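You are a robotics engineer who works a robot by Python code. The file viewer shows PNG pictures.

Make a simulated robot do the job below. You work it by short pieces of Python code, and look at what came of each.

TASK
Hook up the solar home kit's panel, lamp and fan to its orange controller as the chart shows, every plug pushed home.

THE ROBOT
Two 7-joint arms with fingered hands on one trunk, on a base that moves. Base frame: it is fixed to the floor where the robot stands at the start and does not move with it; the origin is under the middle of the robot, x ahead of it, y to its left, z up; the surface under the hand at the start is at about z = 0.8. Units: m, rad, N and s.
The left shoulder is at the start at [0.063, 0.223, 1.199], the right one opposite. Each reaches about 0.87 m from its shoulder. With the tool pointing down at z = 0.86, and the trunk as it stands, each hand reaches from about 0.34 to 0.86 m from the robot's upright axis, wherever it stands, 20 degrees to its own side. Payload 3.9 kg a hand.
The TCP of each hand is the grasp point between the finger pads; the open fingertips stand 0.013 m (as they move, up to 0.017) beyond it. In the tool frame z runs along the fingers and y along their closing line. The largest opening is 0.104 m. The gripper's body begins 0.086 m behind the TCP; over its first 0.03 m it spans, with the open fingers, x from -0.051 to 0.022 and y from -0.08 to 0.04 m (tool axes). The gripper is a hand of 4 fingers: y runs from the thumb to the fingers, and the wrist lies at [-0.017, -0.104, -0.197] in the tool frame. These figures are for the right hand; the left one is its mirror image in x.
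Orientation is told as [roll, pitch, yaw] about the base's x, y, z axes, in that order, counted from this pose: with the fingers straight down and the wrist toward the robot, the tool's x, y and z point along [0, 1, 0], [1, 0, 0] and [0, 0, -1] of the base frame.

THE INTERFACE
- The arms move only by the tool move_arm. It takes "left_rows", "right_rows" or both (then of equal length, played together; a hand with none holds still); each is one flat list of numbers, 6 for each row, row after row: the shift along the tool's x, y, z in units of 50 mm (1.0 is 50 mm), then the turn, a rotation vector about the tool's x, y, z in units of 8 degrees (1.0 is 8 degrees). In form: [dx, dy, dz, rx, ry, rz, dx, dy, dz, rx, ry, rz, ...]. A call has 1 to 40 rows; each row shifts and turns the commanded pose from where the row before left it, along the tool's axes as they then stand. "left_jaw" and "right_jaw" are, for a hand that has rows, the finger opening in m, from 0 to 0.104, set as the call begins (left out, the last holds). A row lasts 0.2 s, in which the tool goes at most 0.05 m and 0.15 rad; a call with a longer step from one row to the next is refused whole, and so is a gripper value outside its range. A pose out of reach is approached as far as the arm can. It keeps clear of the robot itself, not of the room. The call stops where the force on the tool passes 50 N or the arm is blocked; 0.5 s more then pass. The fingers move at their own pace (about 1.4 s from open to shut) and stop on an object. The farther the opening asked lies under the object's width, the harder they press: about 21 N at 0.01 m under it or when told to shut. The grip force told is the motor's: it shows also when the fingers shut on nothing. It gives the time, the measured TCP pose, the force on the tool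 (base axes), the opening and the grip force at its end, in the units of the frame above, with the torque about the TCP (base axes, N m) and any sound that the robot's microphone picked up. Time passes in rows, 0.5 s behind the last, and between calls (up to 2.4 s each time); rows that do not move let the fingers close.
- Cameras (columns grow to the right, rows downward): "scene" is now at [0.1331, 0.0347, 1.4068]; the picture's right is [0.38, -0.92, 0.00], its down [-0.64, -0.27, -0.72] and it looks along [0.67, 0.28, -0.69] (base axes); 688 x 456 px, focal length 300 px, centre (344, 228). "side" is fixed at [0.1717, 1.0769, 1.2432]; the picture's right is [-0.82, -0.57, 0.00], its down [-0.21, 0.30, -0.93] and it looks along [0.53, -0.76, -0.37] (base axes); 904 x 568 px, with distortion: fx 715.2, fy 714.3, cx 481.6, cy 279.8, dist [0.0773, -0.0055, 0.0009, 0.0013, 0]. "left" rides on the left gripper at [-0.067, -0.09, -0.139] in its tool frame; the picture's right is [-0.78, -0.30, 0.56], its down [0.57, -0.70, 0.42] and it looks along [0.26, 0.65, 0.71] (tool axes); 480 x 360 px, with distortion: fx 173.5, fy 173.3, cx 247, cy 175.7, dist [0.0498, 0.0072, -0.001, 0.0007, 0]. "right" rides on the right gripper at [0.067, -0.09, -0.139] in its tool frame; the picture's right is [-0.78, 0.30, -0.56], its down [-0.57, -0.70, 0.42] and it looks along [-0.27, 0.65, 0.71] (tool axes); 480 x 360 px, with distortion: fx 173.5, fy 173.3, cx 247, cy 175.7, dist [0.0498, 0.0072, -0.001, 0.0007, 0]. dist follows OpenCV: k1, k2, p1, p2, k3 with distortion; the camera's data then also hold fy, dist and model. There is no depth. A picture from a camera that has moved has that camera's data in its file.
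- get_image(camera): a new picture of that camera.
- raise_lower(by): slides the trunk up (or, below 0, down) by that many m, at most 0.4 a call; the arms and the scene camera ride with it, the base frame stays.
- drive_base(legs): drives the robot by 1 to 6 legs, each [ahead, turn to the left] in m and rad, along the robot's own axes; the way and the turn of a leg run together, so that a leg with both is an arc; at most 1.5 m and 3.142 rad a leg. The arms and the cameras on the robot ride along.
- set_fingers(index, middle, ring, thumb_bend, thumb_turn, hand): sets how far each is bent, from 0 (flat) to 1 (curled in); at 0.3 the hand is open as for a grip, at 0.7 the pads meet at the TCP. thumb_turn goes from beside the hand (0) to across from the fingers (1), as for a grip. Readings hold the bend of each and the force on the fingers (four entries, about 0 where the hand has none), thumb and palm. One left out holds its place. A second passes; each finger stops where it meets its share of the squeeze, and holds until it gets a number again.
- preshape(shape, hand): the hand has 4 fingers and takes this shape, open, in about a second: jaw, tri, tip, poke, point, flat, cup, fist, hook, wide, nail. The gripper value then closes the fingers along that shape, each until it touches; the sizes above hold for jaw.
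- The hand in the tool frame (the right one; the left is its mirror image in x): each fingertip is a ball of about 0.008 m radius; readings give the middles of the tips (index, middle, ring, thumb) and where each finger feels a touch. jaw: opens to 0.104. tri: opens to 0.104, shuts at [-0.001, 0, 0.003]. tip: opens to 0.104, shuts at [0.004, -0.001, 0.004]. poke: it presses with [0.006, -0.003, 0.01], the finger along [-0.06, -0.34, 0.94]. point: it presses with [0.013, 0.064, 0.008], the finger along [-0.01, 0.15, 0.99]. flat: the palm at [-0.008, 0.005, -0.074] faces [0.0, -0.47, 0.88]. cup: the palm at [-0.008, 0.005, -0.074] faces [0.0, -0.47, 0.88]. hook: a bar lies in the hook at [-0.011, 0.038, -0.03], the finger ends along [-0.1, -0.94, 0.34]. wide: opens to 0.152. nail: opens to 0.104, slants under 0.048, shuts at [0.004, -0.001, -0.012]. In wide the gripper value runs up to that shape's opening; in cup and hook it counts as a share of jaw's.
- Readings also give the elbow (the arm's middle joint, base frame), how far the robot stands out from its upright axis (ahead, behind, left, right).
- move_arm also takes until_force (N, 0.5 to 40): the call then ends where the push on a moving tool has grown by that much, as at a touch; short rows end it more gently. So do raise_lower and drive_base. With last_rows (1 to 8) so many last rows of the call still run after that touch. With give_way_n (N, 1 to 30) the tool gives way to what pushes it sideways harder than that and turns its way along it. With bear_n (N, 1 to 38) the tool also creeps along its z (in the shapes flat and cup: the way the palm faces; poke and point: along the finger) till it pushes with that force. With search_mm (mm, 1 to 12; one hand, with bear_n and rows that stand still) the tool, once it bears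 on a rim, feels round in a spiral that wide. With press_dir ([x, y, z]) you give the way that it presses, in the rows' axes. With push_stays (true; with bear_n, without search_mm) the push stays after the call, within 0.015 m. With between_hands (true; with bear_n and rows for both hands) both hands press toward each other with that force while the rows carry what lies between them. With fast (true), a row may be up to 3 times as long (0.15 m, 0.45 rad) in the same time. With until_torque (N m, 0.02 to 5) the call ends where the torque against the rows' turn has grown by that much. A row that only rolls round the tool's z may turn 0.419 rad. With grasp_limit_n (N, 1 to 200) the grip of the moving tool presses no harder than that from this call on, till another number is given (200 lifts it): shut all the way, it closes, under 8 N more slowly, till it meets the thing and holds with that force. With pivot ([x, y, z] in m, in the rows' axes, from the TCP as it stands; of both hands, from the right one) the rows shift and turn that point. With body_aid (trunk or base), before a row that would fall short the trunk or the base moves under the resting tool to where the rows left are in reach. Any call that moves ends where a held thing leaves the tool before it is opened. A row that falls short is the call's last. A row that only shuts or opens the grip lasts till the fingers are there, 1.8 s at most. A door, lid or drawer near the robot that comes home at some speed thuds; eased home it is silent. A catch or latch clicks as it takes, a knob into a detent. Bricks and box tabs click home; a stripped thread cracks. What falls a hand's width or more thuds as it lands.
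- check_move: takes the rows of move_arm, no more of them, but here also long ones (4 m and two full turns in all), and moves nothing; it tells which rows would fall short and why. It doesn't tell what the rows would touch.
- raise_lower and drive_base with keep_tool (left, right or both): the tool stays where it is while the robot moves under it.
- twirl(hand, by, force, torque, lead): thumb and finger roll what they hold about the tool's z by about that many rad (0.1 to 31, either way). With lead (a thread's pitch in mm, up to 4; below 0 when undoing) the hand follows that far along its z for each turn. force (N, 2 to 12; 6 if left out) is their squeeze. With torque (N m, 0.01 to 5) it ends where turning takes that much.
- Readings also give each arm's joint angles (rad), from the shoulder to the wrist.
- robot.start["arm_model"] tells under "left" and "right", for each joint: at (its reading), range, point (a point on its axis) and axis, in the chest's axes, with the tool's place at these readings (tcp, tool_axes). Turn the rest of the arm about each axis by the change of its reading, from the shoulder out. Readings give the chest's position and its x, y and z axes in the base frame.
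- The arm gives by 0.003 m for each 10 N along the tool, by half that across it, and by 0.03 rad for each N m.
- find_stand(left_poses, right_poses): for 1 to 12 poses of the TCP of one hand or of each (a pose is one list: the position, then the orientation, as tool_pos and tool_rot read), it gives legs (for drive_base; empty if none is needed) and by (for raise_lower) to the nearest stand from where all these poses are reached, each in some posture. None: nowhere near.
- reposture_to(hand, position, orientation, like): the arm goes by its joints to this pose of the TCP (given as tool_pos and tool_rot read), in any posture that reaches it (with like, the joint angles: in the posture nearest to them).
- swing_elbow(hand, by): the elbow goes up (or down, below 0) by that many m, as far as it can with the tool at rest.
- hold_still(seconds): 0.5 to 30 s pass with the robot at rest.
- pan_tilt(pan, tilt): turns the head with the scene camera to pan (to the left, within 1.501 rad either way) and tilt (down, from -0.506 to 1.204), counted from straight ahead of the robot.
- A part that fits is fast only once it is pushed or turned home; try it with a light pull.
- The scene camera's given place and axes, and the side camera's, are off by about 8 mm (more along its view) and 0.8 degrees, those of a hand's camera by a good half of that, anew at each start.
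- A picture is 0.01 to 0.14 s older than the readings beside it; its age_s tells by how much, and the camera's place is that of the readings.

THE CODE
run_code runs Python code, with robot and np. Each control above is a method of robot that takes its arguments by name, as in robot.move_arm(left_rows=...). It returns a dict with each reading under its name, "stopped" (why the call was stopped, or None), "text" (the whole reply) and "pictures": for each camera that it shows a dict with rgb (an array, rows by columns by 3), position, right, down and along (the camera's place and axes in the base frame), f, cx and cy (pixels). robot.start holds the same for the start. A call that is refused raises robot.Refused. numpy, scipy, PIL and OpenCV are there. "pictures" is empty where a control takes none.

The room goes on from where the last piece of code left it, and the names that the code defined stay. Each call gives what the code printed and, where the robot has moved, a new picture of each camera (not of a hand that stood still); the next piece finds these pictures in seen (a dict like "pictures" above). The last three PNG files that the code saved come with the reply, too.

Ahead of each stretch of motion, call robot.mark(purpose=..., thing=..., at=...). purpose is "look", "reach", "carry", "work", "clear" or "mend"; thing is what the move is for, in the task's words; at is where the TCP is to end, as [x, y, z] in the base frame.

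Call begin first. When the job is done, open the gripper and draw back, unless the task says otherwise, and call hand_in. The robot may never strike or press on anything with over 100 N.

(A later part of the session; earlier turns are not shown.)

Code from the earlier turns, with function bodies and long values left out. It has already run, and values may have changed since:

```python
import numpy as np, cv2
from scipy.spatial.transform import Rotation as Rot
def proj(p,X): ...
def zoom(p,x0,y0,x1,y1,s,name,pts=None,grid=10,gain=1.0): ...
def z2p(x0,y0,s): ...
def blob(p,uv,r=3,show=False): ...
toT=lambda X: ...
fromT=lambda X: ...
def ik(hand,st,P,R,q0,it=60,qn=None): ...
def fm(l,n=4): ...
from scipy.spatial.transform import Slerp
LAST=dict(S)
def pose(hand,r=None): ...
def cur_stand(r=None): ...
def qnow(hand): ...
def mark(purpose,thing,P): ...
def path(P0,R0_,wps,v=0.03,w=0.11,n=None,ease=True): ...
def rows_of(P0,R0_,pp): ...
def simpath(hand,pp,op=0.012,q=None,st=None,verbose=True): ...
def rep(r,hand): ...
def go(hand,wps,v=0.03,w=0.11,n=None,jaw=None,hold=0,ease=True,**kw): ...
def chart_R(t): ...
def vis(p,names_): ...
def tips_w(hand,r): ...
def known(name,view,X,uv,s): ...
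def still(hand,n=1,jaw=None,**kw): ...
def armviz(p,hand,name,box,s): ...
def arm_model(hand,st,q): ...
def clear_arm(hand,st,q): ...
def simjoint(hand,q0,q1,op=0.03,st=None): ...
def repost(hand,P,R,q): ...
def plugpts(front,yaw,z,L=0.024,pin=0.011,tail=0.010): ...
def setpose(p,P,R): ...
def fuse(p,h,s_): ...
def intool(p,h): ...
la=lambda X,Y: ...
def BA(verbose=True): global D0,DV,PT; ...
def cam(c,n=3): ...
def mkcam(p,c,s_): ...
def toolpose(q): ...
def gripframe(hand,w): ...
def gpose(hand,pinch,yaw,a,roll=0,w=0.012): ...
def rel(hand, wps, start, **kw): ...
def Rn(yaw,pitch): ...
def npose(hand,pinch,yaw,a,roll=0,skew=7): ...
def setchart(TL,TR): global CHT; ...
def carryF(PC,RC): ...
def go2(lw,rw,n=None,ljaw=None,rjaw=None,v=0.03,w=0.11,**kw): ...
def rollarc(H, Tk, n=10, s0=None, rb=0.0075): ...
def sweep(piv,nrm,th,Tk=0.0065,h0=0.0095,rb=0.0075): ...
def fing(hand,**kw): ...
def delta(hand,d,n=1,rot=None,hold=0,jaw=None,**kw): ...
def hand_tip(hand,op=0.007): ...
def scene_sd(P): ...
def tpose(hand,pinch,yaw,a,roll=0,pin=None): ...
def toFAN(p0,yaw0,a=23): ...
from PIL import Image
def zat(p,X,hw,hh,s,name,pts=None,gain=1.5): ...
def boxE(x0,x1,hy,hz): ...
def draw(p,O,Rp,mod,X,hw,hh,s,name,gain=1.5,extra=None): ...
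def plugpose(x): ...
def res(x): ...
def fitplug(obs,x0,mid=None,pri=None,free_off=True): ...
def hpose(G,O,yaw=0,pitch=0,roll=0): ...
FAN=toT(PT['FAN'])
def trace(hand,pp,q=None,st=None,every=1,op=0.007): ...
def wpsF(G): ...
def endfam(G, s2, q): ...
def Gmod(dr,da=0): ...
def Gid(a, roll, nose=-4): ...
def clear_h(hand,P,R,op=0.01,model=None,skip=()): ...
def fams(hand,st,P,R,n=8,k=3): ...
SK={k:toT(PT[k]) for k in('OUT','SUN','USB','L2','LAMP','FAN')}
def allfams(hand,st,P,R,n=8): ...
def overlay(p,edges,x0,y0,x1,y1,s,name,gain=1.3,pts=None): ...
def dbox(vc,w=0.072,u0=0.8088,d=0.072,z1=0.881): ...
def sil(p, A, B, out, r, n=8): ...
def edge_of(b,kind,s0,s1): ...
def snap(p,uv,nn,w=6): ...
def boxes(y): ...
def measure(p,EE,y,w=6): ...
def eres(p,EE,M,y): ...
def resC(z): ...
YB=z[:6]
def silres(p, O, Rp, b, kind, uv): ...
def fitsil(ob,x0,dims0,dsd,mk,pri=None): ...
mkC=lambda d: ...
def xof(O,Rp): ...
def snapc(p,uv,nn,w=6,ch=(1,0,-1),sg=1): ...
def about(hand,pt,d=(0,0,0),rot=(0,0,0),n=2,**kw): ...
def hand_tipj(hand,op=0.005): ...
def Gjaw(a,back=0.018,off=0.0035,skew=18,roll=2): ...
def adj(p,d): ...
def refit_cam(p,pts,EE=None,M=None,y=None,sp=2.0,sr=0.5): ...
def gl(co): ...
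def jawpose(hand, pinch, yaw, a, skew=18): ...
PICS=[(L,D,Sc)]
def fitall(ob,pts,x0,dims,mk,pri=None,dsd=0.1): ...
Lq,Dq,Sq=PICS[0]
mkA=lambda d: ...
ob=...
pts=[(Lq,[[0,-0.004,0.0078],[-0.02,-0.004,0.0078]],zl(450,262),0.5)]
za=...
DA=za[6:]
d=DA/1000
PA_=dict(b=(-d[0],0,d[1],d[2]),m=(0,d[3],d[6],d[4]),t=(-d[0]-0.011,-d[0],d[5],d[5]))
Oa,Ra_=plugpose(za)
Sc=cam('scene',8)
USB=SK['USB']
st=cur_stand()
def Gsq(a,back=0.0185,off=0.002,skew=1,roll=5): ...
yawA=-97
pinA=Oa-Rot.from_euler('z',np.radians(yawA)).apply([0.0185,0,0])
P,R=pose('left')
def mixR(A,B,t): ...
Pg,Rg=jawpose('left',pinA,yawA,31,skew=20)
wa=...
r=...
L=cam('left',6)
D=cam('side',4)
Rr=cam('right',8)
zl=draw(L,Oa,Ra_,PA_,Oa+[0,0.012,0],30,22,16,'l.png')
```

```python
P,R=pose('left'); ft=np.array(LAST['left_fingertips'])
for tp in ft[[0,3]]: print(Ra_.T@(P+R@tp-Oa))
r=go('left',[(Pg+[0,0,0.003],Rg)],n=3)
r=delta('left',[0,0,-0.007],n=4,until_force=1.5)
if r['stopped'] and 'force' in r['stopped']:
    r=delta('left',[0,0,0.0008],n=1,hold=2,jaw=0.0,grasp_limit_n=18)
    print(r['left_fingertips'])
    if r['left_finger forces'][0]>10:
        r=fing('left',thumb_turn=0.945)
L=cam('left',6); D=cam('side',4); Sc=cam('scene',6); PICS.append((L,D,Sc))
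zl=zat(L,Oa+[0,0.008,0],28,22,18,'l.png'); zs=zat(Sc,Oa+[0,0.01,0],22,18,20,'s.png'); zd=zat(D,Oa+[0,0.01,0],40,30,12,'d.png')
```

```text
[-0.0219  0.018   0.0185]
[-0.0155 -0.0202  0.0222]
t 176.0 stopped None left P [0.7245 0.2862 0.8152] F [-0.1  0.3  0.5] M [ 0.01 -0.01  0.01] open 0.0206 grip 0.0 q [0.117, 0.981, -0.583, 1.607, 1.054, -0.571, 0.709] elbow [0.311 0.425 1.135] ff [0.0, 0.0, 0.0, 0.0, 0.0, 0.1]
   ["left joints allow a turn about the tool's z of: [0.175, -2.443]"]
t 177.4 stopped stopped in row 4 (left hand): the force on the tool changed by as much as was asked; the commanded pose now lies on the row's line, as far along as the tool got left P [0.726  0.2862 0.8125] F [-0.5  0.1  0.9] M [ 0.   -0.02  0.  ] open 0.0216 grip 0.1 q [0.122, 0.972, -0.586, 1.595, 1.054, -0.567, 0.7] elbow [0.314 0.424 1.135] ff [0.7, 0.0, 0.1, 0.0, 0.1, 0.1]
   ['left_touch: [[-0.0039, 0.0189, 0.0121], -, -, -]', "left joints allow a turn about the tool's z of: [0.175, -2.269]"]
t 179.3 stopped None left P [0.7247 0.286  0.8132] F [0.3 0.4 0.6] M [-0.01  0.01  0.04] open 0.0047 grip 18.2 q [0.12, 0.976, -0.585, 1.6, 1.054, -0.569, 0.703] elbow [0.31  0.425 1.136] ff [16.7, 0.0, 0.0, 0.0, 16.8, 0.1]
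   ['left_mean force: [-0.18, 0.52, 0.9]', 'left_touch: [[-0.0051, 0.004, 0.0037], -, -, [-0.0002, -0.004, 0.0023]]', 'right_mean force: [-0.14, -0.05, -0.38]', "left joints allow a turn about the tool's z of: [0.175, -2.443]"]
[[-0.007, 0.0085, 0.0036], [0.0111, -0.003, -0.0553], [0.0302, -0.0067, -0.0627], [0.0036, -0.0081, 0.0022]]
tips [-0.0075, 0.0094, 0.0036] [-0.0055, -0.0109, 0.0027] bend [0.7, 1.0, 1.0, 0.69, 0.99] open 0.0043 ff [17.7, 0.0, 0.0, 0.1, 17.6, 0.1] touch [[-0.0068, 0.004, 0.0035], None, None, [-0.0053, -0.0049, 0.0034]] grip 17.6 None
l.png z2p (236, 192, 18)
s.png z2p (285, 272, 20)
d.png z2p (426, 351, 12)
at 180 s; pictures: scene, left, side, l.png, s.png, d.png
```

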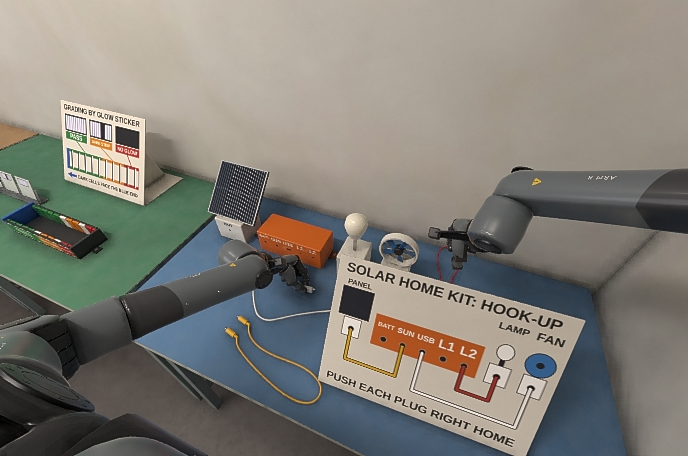

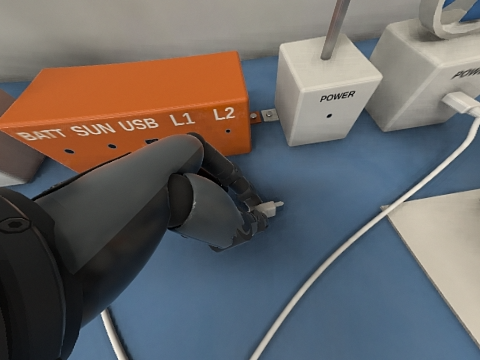

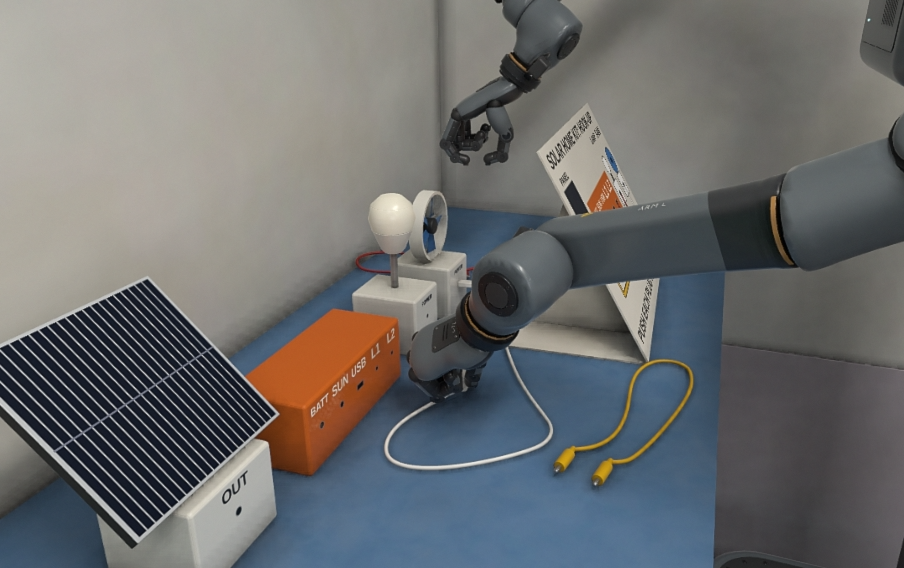

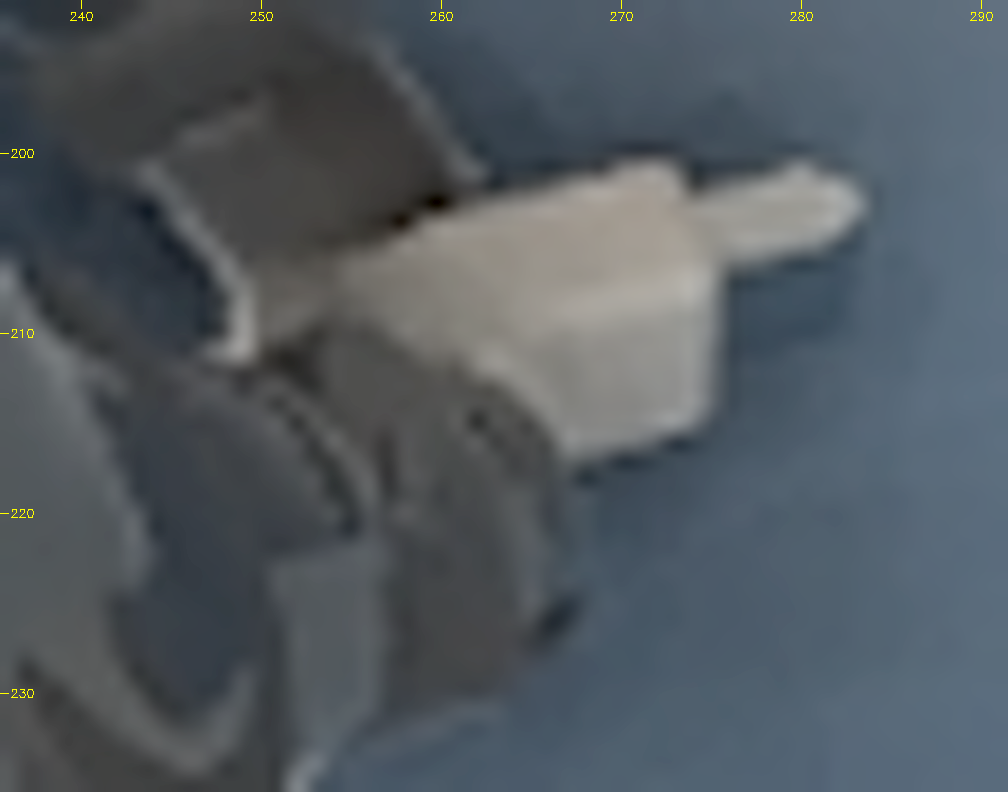

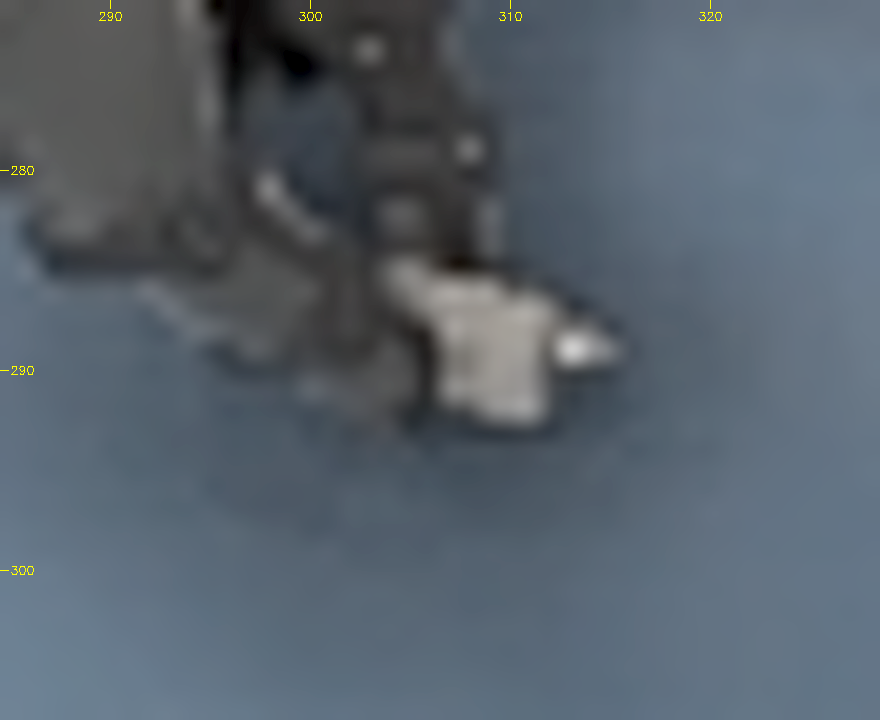

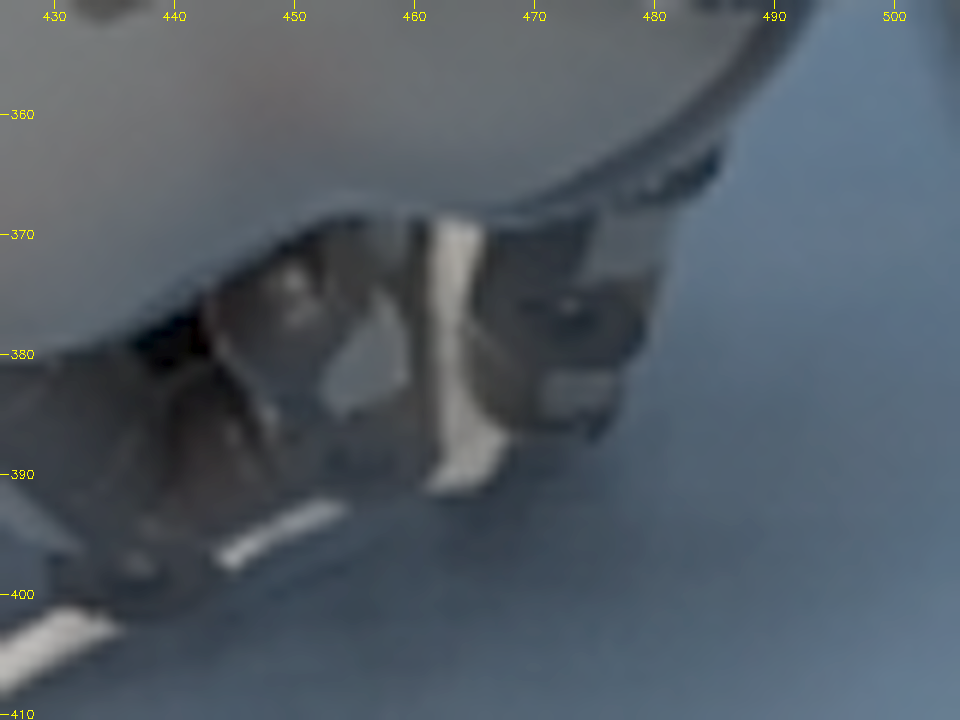

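```python
import inspect
P,R=pose('left'); print(P,R,Oa,Ra_,za)
zl=zat(L,Oa,22,16,18,'a.png'); zs=zat(Sc,Oa,22,16,20,'b.png'); zd=zat(D,Oa,30,22,14,'c.png')
```

```text
[0.7246 0.2858 0.8129] [[-0.2386  0.9692 -0.0606]
 [ 0.8437  0.176  -0.5072]
 [-0.4809 -0.1721 -0.8597]] [0.7232 0.2635 0.8093] [[-0.1604  0.9871 -0.0003]
 [-0.9871 -0.1604 -0.0001]
 [-0.0001  0.0003  1.    ]] [723.1502 263.5438 809.3013 -99.2289  -0.0084   0.018   25.8346   4.4578   8.2969   9.7956   5.9956   3.2444   2.3128]
a.png z2p (250, 197, 18)
b.png z2p (288, 275, 20)
c.png z2p (439, 355, 14)
at 180 s; pictures: a.png, b.png, c.png
```

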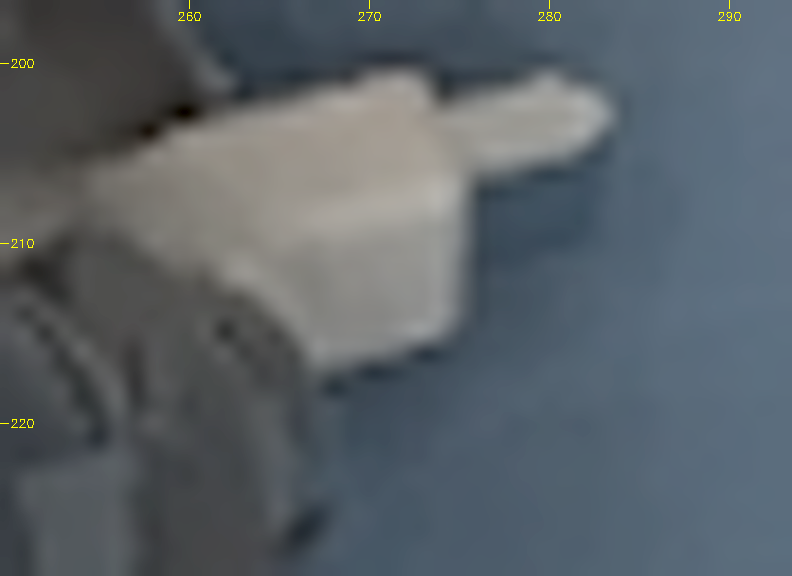

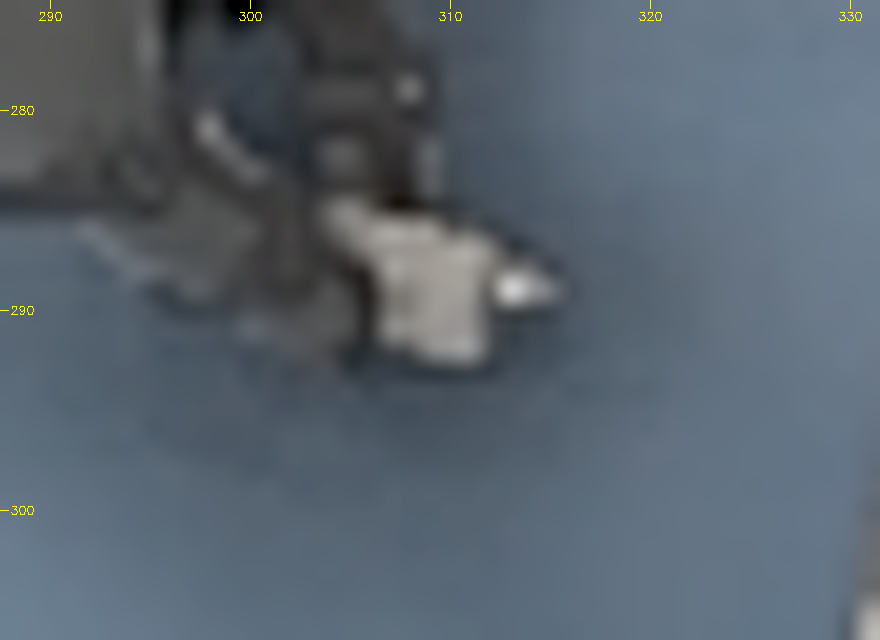

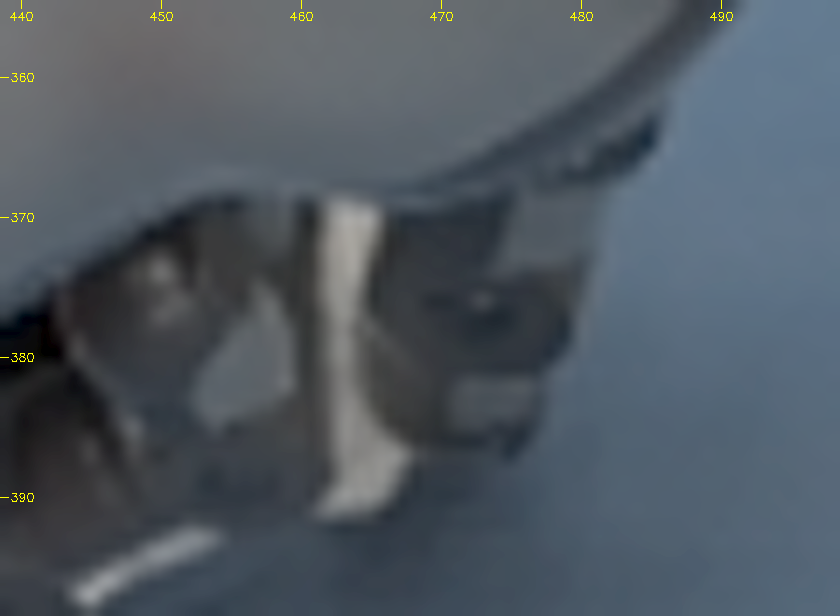

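```python
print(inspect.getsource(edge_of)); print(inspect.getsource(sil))
zl=draw(L,Oa,Ra_,PA_,Oa+[0,0.006,0],26,18,18,'a.png'); zs=draw(Sc,Oa,Ra_,PA_,Oa,22,16,20,'b.png')
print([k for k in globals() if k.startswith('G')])
```

```text
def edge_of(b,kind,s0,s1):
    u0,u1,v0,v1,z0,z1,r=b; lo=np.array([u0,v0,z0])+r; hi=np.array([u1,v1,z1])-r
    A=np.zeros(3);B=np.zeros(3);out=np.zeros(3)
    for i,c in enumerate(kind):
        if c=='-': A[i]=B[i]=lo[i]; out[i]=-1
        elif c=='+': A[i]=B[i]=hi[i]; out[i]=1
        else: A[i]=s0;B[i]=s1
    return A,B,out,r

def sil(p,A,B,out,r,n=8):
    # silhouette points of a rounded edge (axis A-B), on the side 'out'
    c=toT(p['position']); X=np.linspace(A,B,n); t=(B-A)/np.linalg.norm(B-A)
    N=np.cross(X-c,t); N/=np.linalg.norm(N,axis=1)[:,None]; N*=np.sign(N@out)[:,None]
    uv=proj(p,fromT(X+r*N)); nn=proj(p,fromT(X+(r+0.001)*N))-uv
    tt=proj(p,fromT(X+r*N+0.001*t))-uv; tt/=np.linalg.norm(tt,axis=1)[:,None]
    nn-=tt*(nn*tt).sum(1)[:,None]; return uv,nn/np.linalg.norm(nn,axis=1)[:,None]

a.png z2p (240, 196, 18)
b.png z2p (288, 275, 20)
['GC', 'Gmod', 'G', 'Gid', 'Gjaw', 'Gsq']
at 180 s; pictures: a.png, b.png
```

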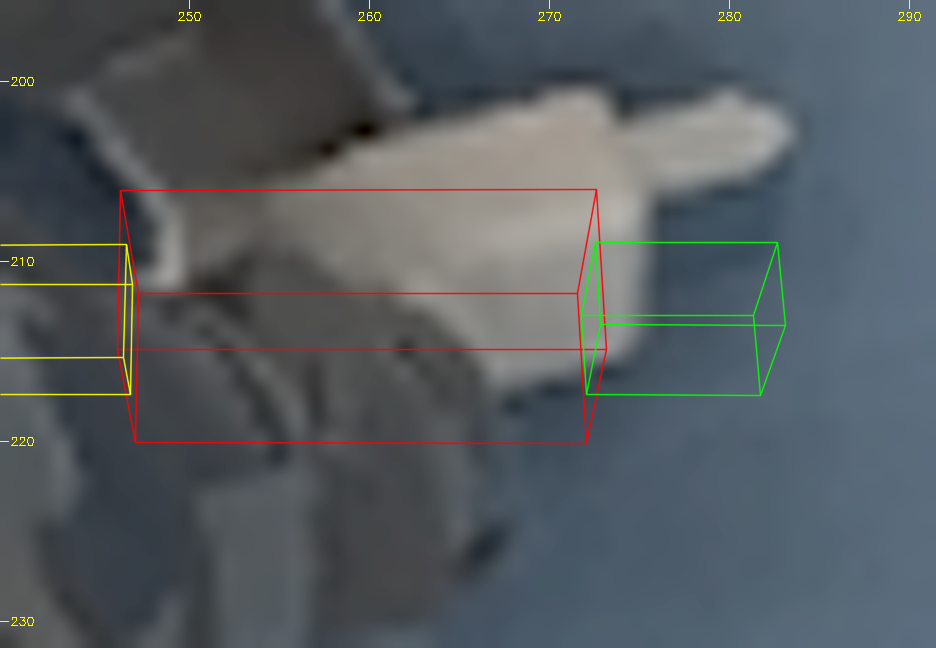

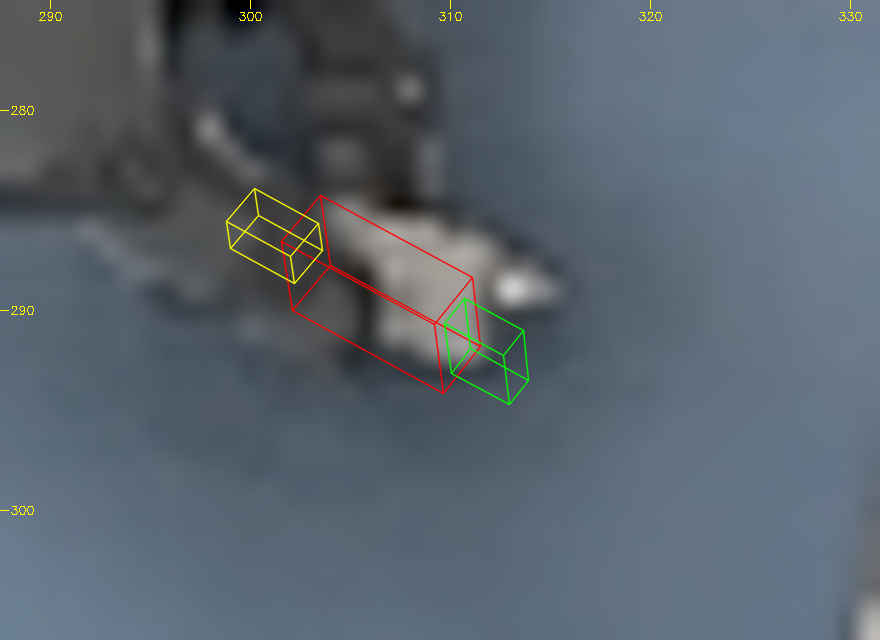

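```python
zl=z2p(236,192,18); zs=z2p(285,272,20)
ob=[(L,'b','*++',zl(470,205),1),(L,'b','*++',zl(560,182),1),(L,'b','*++',zl(650,162),1),(L,'b','*--',zl(580,460),1),(L,'b','*--',zl(680,432),1),
    (L,'b','+*+',zl(680,180),0.7),(L,'b','+-*',zl(718,340),1),(L,'m','*++',zl(740,188),1),(L,'m','*++',zl(800,168),1),
    (Sc,'b','*++',zs(430,272),0.7),(Sc,'b','*++',zs(540,293),0.7),(Sc,'b','*--',zs(460,405),0.7),(Sc,'b','*--',zs(530,425),0.7),(Sc,'b','+-*',zs(548,390),0.7)]
hl=[[-0.02,-0.0041,0.0079],[0,-0.0041,0.0079]]; ml=[[0,-0.0023,0.006],[0.008,-0.0023,0.006]]
pts=[(L,hl,zl(600,303),0.5),(L,hl,zl(690,278),0.5),(L,ml,zl(760,265),0.7),(L,ml,zl(820,245),0.7),(L,[0.0105,0,0.0055],zl(865,205),0.4),(Sc,[0.0105,0,0.0055],zs(618,350),0.3)]
tw=toT(tips_w('left',LAST)) if False else np.array([toT(t) for t in tips_w('left',LAST)])
mid=(tw[0]+tw[3])/2; print(tw[0],tw[3],mid)
def pri(x):
    O,Rp=plugpose(x); l=Rp.T@(mid-O); return [l[1]*1000/1.0*0.3]
zb=fitall(ob,pts,za[:6],DA,mkA,pri)
Ob,Rb_=plugpose(zb[:6]); print('tips in plug',Rb_.T@(tw[0]-Ob)*1000,Rb_.T@(tw[3]-Ob)*1000)
zl2=draw(L,Ob,Rb_,PA_,Oa+[0,0.006,0],26,18,18,'a.png'); zs2=draw(Sc,Ob,Rb_,PA_,Oa,22,16,20,'b.png'); zd=draw(D,Ob,Rb_,PA_,Oa+[0,0.02,0],30,22,14,'c.png')
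```

```text
[0.7353 0.2793 0.8118] [0.7152 0.2779 0.8151] [0.7252 0.2786 0.8134]
[728.1 261.2 810.9 -81.7  -6.8  -9.7  25.8   4.4   8.3   9.8   6.    3.2   2.3] 
sd [0.6 0.4 1.7 2.6 6.5 1.6] 
res [ 0.   0.  -0.1 -0.  -0.1 -0.1  0.2 -0.   0.2 -0.1  0.2 -0.  -0.   0.2 -0.  -0.  -0.  -0.   0.   0.   0.  -0.2 -0.3  0.3  0.1  0.2 -0.3  0.1  0.2 -0.1]
tips in plug [-16.9076   9.8132   0.602 ] [-18.766  -10.5174   0.2639]
a.png z2p (240, 196, 18)
b.png z2p (288, 275, 20)
c.png z2p (434, 363, 14)
at 180 s; pictures: a.png, b.png, c.png
```

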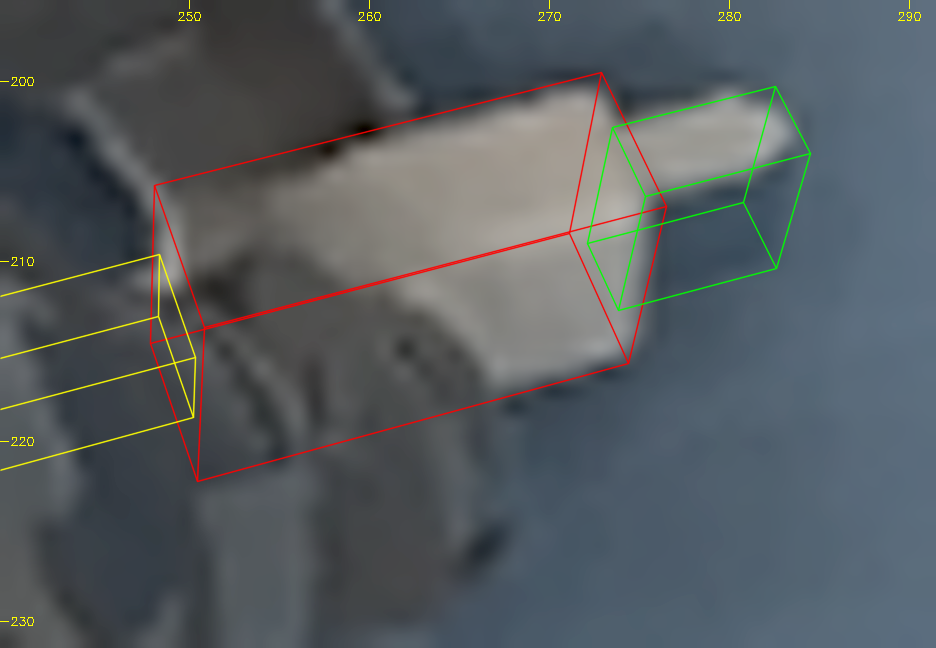

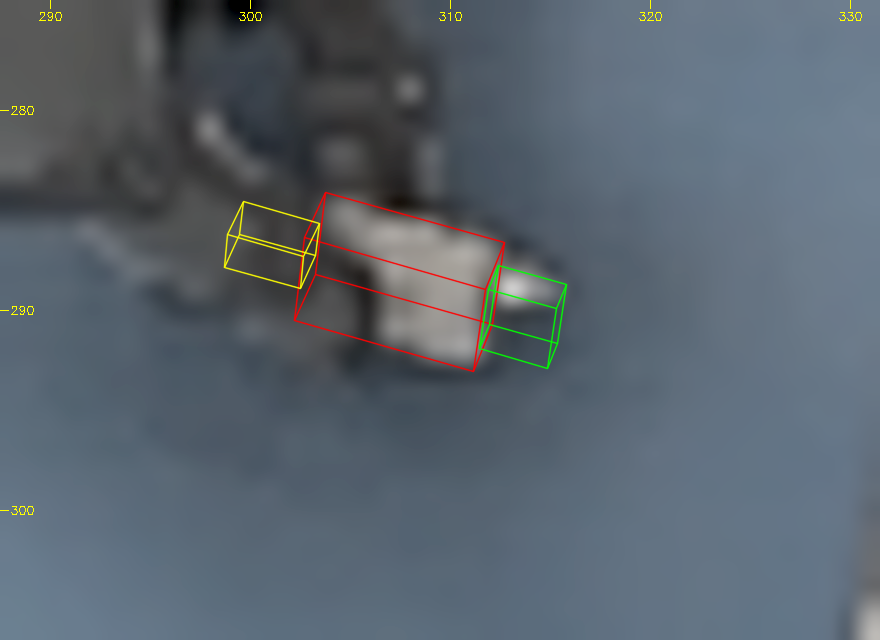

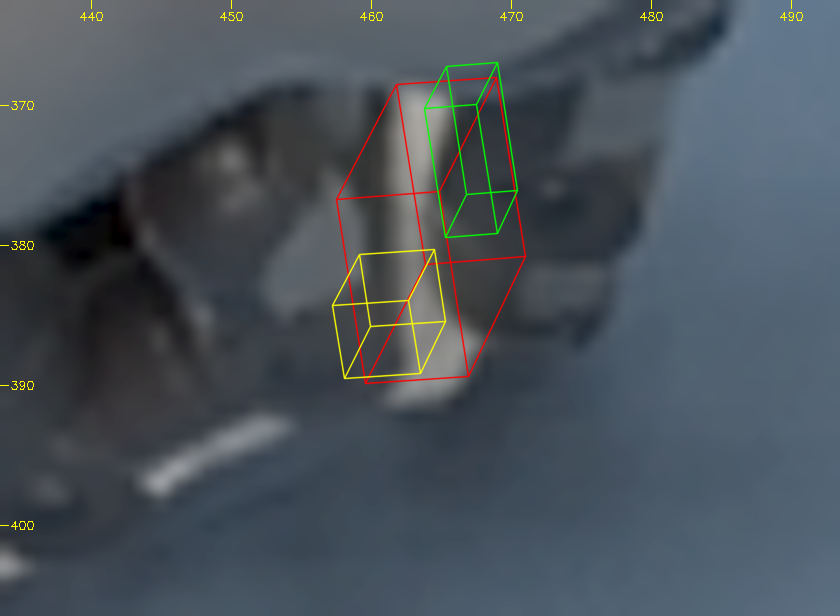

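```python
def pri2(x): return pri(x)+[(x[4]+2)/4*0.3]
zb=fitall(ob,pts,zb[:6],DA,mkA,pri2); Ob,Rb_=plugpose(zb[:6])
P,R=pose('left'); GA=(R.T@(Ob-P),R.T@Rb_); print(GA)
Pt,Rt=hpose(GA,USB-[0.022,0,0],0,0,-90); print(Pt,Rt)
print(fm(clear_h('left',*hpose(GA,USB,0,0,-90),0.007,hand_tipj),6))
w1=hpose(GA,Ob+[0,0.002,0.03],-81,-3,-10); w2=hpose(GA,[0.745,0.335,0.87],-42,0,-45); w3=hpose(GA,[0.772,0.375,0.852],-5,0,-85); w4=(Pt,Rt)
wps=[w1,w2,w3,w4]
pp=path(P,R,wps,0.02,0.10); print(len(pp)); q=trace('left',pp+[hpose(GA,USB,0,0,-90)],every=2)
print(robot.check_move(left_rows=rows_of(P,R,pp+[hpose(GA,USB+[0.003,0,0],0,0,-90)]))['text'])
Image.fromarray(np.hstack([cv2.resize(Sc['rgb'],(857,568)),D['rgb']])).save('a.png')
```

```text
[727.8 261.  811.7 -83.2  -2.7  -9.7  25.8   4.4   8.3   9.8   6.    3.2   2.3] 
sd [0.5 0.3 1.4 1.6 3.4 1.6] 
res [ 0.   0.  -0.1 -0.  -0.1 -0.1  0.1 -0.1  0.2 -0.1  0.2 -0.   0.   0.3 -0.  -0.  -0.  -0.   0.   0.   0.  -0.3 -0.3  0.3  0.1  0.3 -0.3  0.1  0.1 -0.2 -0.1]
(array([-0.0211, -0.0011,  0.0134]), array([[-0.8423, -0.0468, -0.537 ],
       [-0.0515,  0.9987, -0.0063],
       [ 0.5366,  0.0224, -0.8435]]))
[0.7622 0.3768 0.846 ] [[-0.8423 -0.0515  0.5366]
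 [-0.537  -0.0063 -0.8435]
 [ 0.0468 -0.9987 -0.0224]]
curl/table 5 index/table 9 index/ctl 9 palm/table 12 thumb/ctl 14 curl/ctl 44
24
0 True [ 0.11  0.98 -0.57  1.63  1.03 -0.58  0.74] (0.1255, 'hous/chart') index/table 11 thumb/table 14 curl/table 22 [0.31 0.43 1.14]
2 True [ 0.08  1.02 -0.53  1.69  1.   -0.64  0.86] (0.1297, 'hous/chart') index/table 32 thumb/table 36 curl/table 41 [0.3  0.43 1.14]
4 True [ 0.09  1.02 -0.49  1.68  1.06 -0.74  0.98] (0.1403, 'hous/chart') index/table 38 index/ctl 43 curl/table 44 [0.31 0.44 1.15]
6 True [ 0.11  1.03 -0.46  1.64  1.14 -0.83  1.09] (0.1528, 'hous/chart') index/table 43 index/ctl 44 curl/table 46 [0.31 0.44 1.15]
8 True [ 0.13  1.03 -0.43  1.6   1.21 -0.92  1.2 ] (0.1669, 'hous/chart') index/ctl 46 index/table 47 curl/table 48 [0.32 0.44 1.15]
10 True [ 0.16  1.04 -0.4   1.55  1.29 -1.01  1.31] (0.1827, 'hous/chart') index/ctl 50 index/table 52 curl/table 52 [0.32 0.44 1.16]
12 True [ 0.18  1.02 -0.37  1.47  1.38 -1.07  1.37] (0.1816, 'hous/ctl') curl/table 50 index/table 52 index/ctl 52 [0.33 0.43 1.15]
14 True [ 0.2   0.98 -0.33  1.37  1.49 -1.1   1.4 ] (0.1706, 'hous/ctl') curl/table 41 index/table 45 index/ctl 54 [0.33 0.43 1.15]
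16 True [ 0.22  0.94 -0.3   1.27  1.59 -1.13  1.43] (0.1619, 'hous/panel') curl/table 34 index/table 38 palm/table 48 [0.34 0.42 1.14]
18 True [ 0.24  0.9  -0.26  1.16  1.67 -1.17  1.48] (0.1535, 'hous/panel') curl/table 29 index/table 30 palm/table 37 [0.35 0.41 1.13]
20 True [ 0.26  0.86 -0.22  1.06  1.75 -1.2   1.53] (0.134, 'hous/table') curl/table 21 index/table 21 palm/table 28 [0.35 0.41 1.13]
22 True [ 0.29  0.81 -0.18  0.94  1.81 -1.2   1.55] (0.112, 'hous/table') curl/table 9 index/table 12 palm/table 16 [0.36 0.4  1.12]
24 True [ 0.45  0.75 -0.2   0.7   1.8  -1.24  1.48] (0.1062, 'hous/table') curl/table 5 thumb/ctl 8 index/table 9 [0.41 0.38 1.13]
every row is in reach
left fingertips at the last pose, as now bent (base frame): [[0.652, 0.591, 0.837], [0.595, 0.618, 0.852], [0.577, 0.608, 0.855], [0.651, 0.591, 0.857]]
at 180 s; pictures: scene, side, a.png
```

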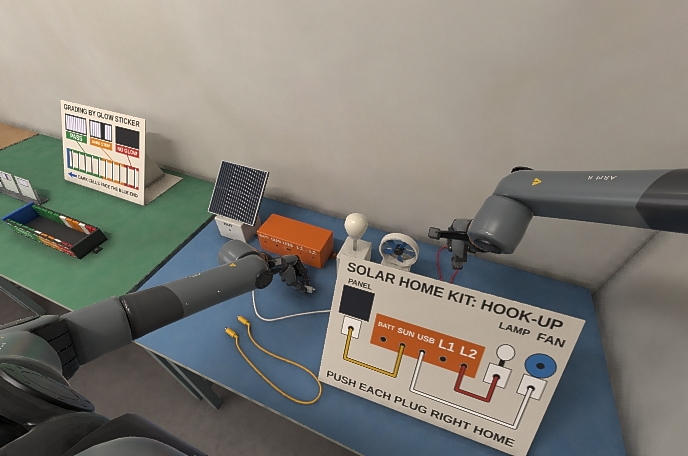

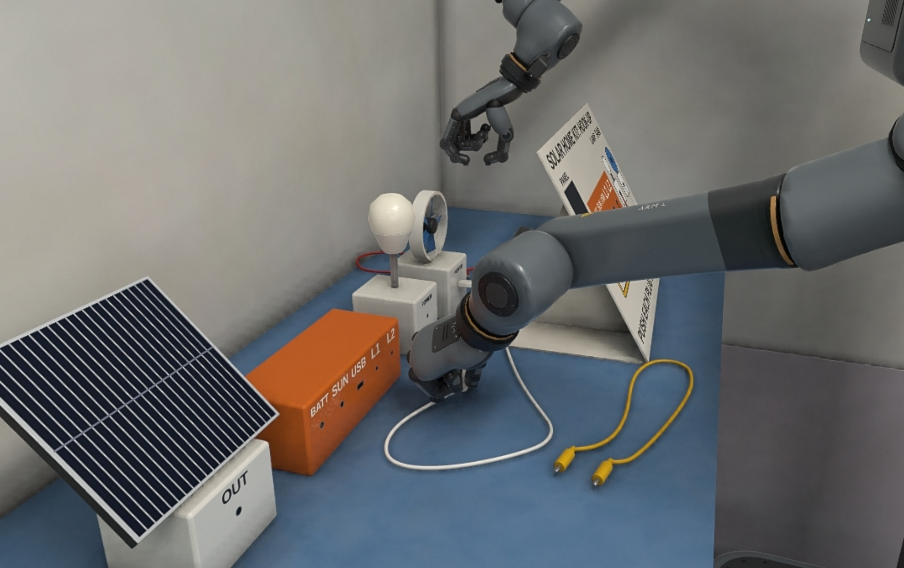

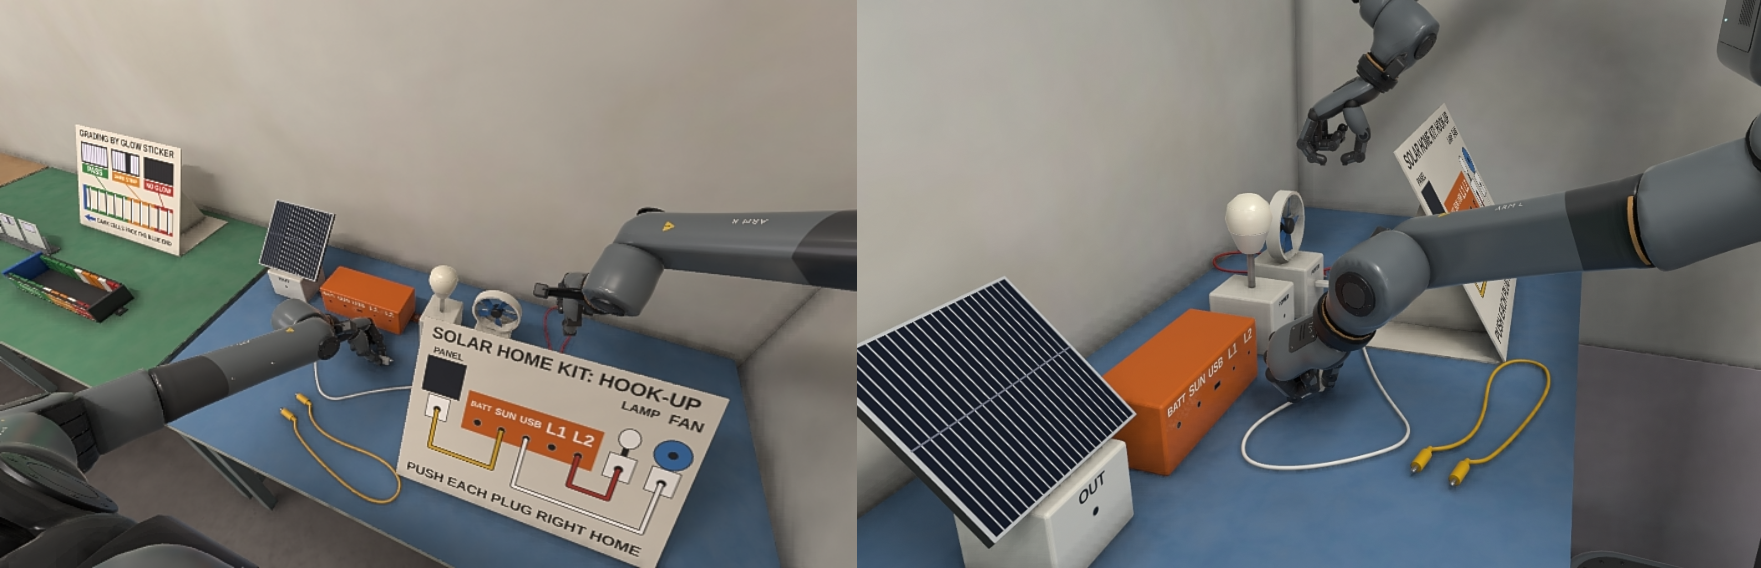

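```python
w4=hpose(GA,USB-[0.019,0,-0.001],0,0,-90)
mark('carry','white lead\'s USB plug',w4[0])
r=go('left',[w1,w2,w3,w4],v=0.02,w=0.10,hold=2)
L=cam('left');D=cam('side');Sc=cam('scene'); PICS.append((L,D,Sc))
P,R=pose('left'); O=P+R@GA[0]; Rp=R@GA[1]; print(xof(O,Rp),r['left_fingertips'])
zl=draw(L,O,Rp,PA_,O,32,22,14,'a.png',extra=[USB]); zs=draw(Sc,O,Rp,PA_,O,22,16,20,'b.png',extra=[USB]); zd=draw(D,O,Rp,PA_,O,32,22,14,'c.png',extra=[USB])
```

```text
t 185.6 stopped None left P [0.7651 0.3765 0.8475] F [-0.2  0.1 -0.2] M [ 0.   -0.02  0.02] open 0.0043 grip 17.8 q [0.323, 0.778, -0.155, 0.881, 1.794, -1.215, 1.548] elbow [0.372 0.386 1.118] ff [17.5, 0.1, 0.1, 0.1, 17.4, 0.0]
   ['left_mean force: [-0.23, 0.11, -0.32]', 'left_touch: [[-0.0067, 0.0039, 0.0037], -, -, [-0.0061, -0.0052, 0.0026]]', 'right_mean force: [-0.1, 0.25, -0.02]', "left joints allow a turn about the tool's z of: [1.571, -0.175]"]
[790.07   376.5411 847.3214   0.1659   0.1089 -89.8684] [[-0.0075, 0.0094, 0.0036], [0.0111, -0.0026, -0.0572], [0.0295, -0.0056, -0.0634], [-0.0059, -0.0112, 0.0024]]
a.png z2p (240, 185, 14)
b.png z2p (262, 237, 20)
c.png z2p (344, 364, 14)
at 186 s; pictures: scene, left, side, a.png, b.png, c.png
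```

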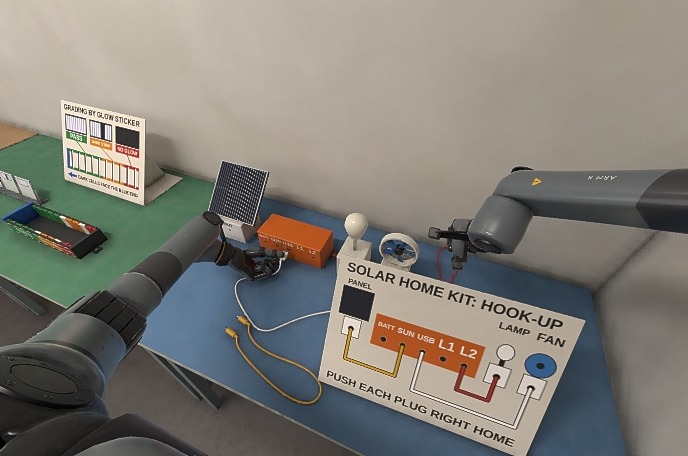

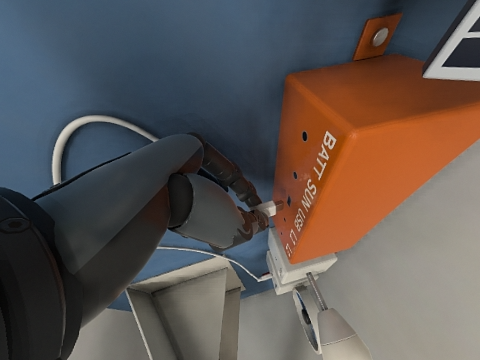

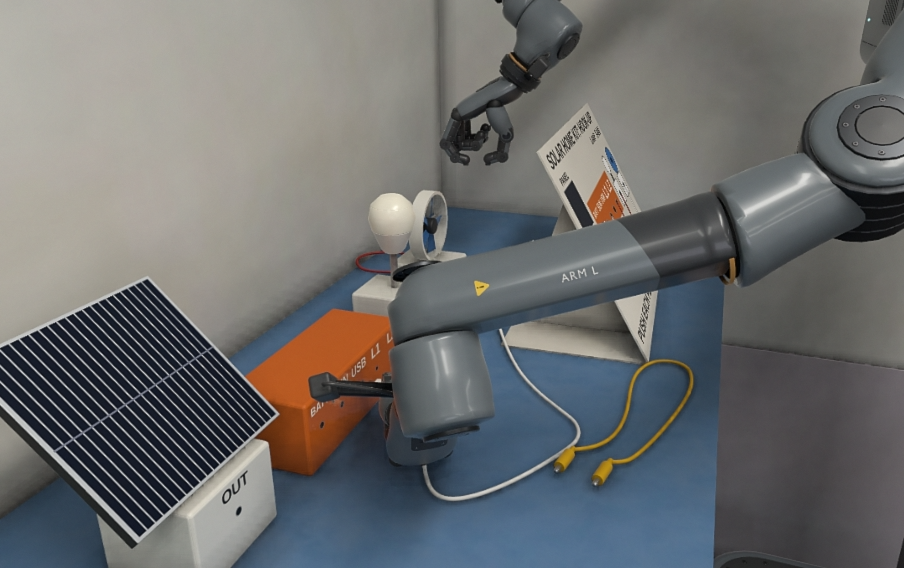

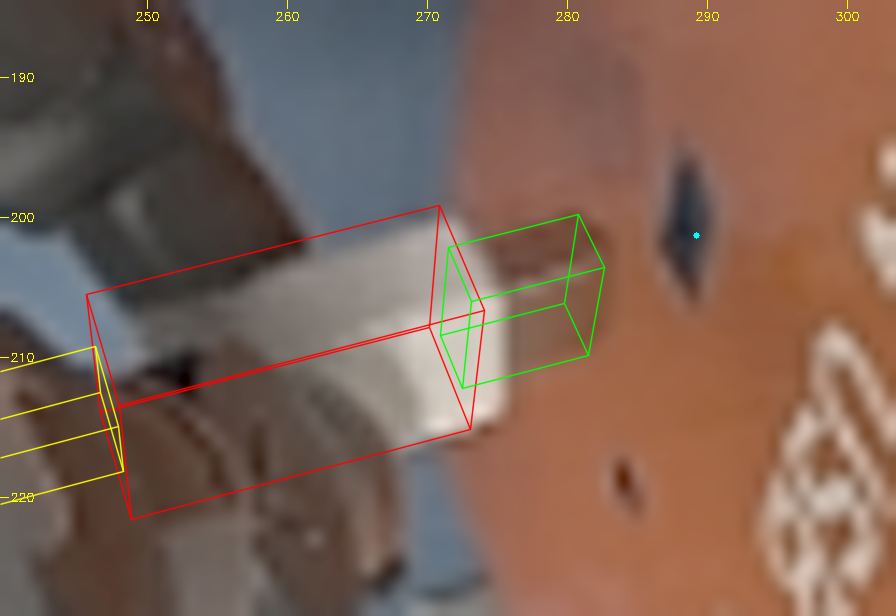

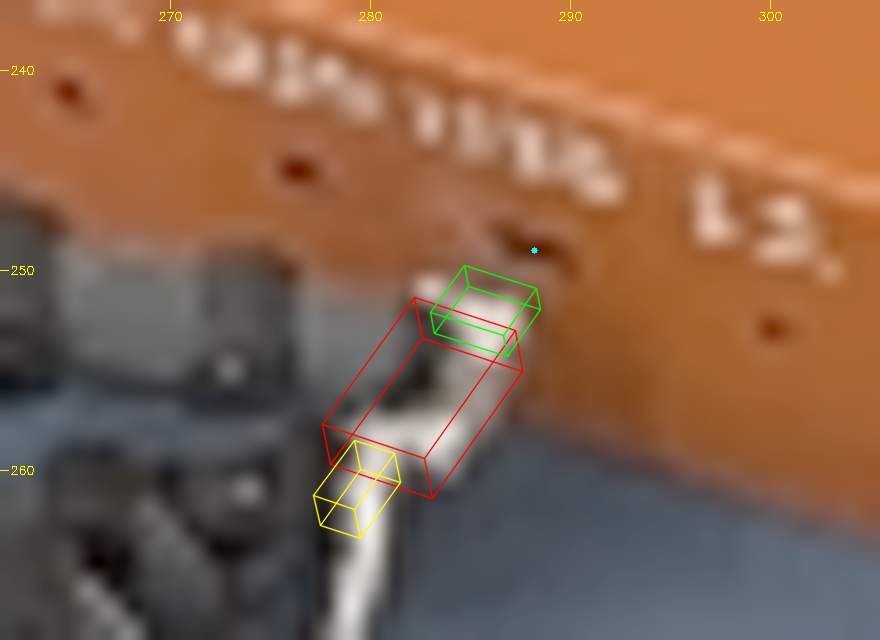

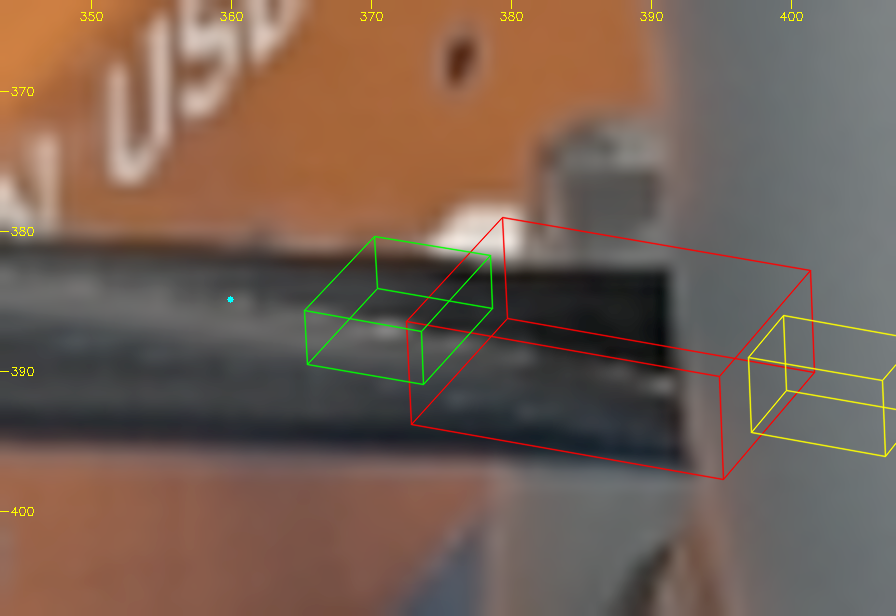

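```python
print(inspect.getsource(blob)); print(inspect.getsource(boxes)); print(YB)
names=['BATT','SUN','USB','L1','L2']
for p,nm in((L,'L'),(Sc,'Sc'),(D,'D')):
    for k in names:
        uv=proj(p,fromT(SK[k] if k!='USB' else USB))
        try: b=blob(p,uv,r=(7 if nm=='L' and k in('BATT','SUN','USB') else 3))
        except Exception as e: b=None
        print(nm,k,np.round(uv,2),b)
zoom(L,265,115,335,265,8,'a.png',pts=proj(L,fromT(np.array([SK[k] for k in names]))),gain=1.3)
zoom(L,262,190,298,222,28,'b.png',gain=1.5)
zoom(Sc,274,243,296,265,36,'c.png',gain=1.3)
```

```text
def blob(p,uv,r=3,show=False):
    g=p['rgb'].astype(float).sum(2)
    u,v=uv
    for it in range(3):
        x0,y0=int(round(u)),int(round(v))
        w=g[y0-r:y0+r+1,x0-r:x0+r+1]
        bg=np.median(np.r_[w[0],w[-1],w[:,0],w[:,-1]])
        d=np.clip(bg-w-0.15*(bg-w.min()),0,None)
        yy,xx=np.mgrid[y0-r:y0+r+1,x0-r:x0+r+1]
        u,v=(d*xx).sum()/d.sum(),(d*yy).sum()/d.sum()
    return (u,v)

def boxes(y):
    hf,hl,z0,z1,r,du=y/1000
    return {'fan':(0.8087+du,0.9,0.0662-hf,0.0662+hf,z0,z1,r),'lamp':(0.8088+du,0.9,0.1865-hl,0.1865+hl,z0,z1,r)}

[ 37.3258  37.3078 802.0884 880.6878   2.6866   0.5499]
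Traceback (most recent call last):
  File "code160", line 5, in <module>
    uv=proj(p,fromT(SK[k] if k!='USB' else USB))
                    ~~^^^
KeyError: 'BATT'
at 186 s; pictures: none, as the robot has not moved
```

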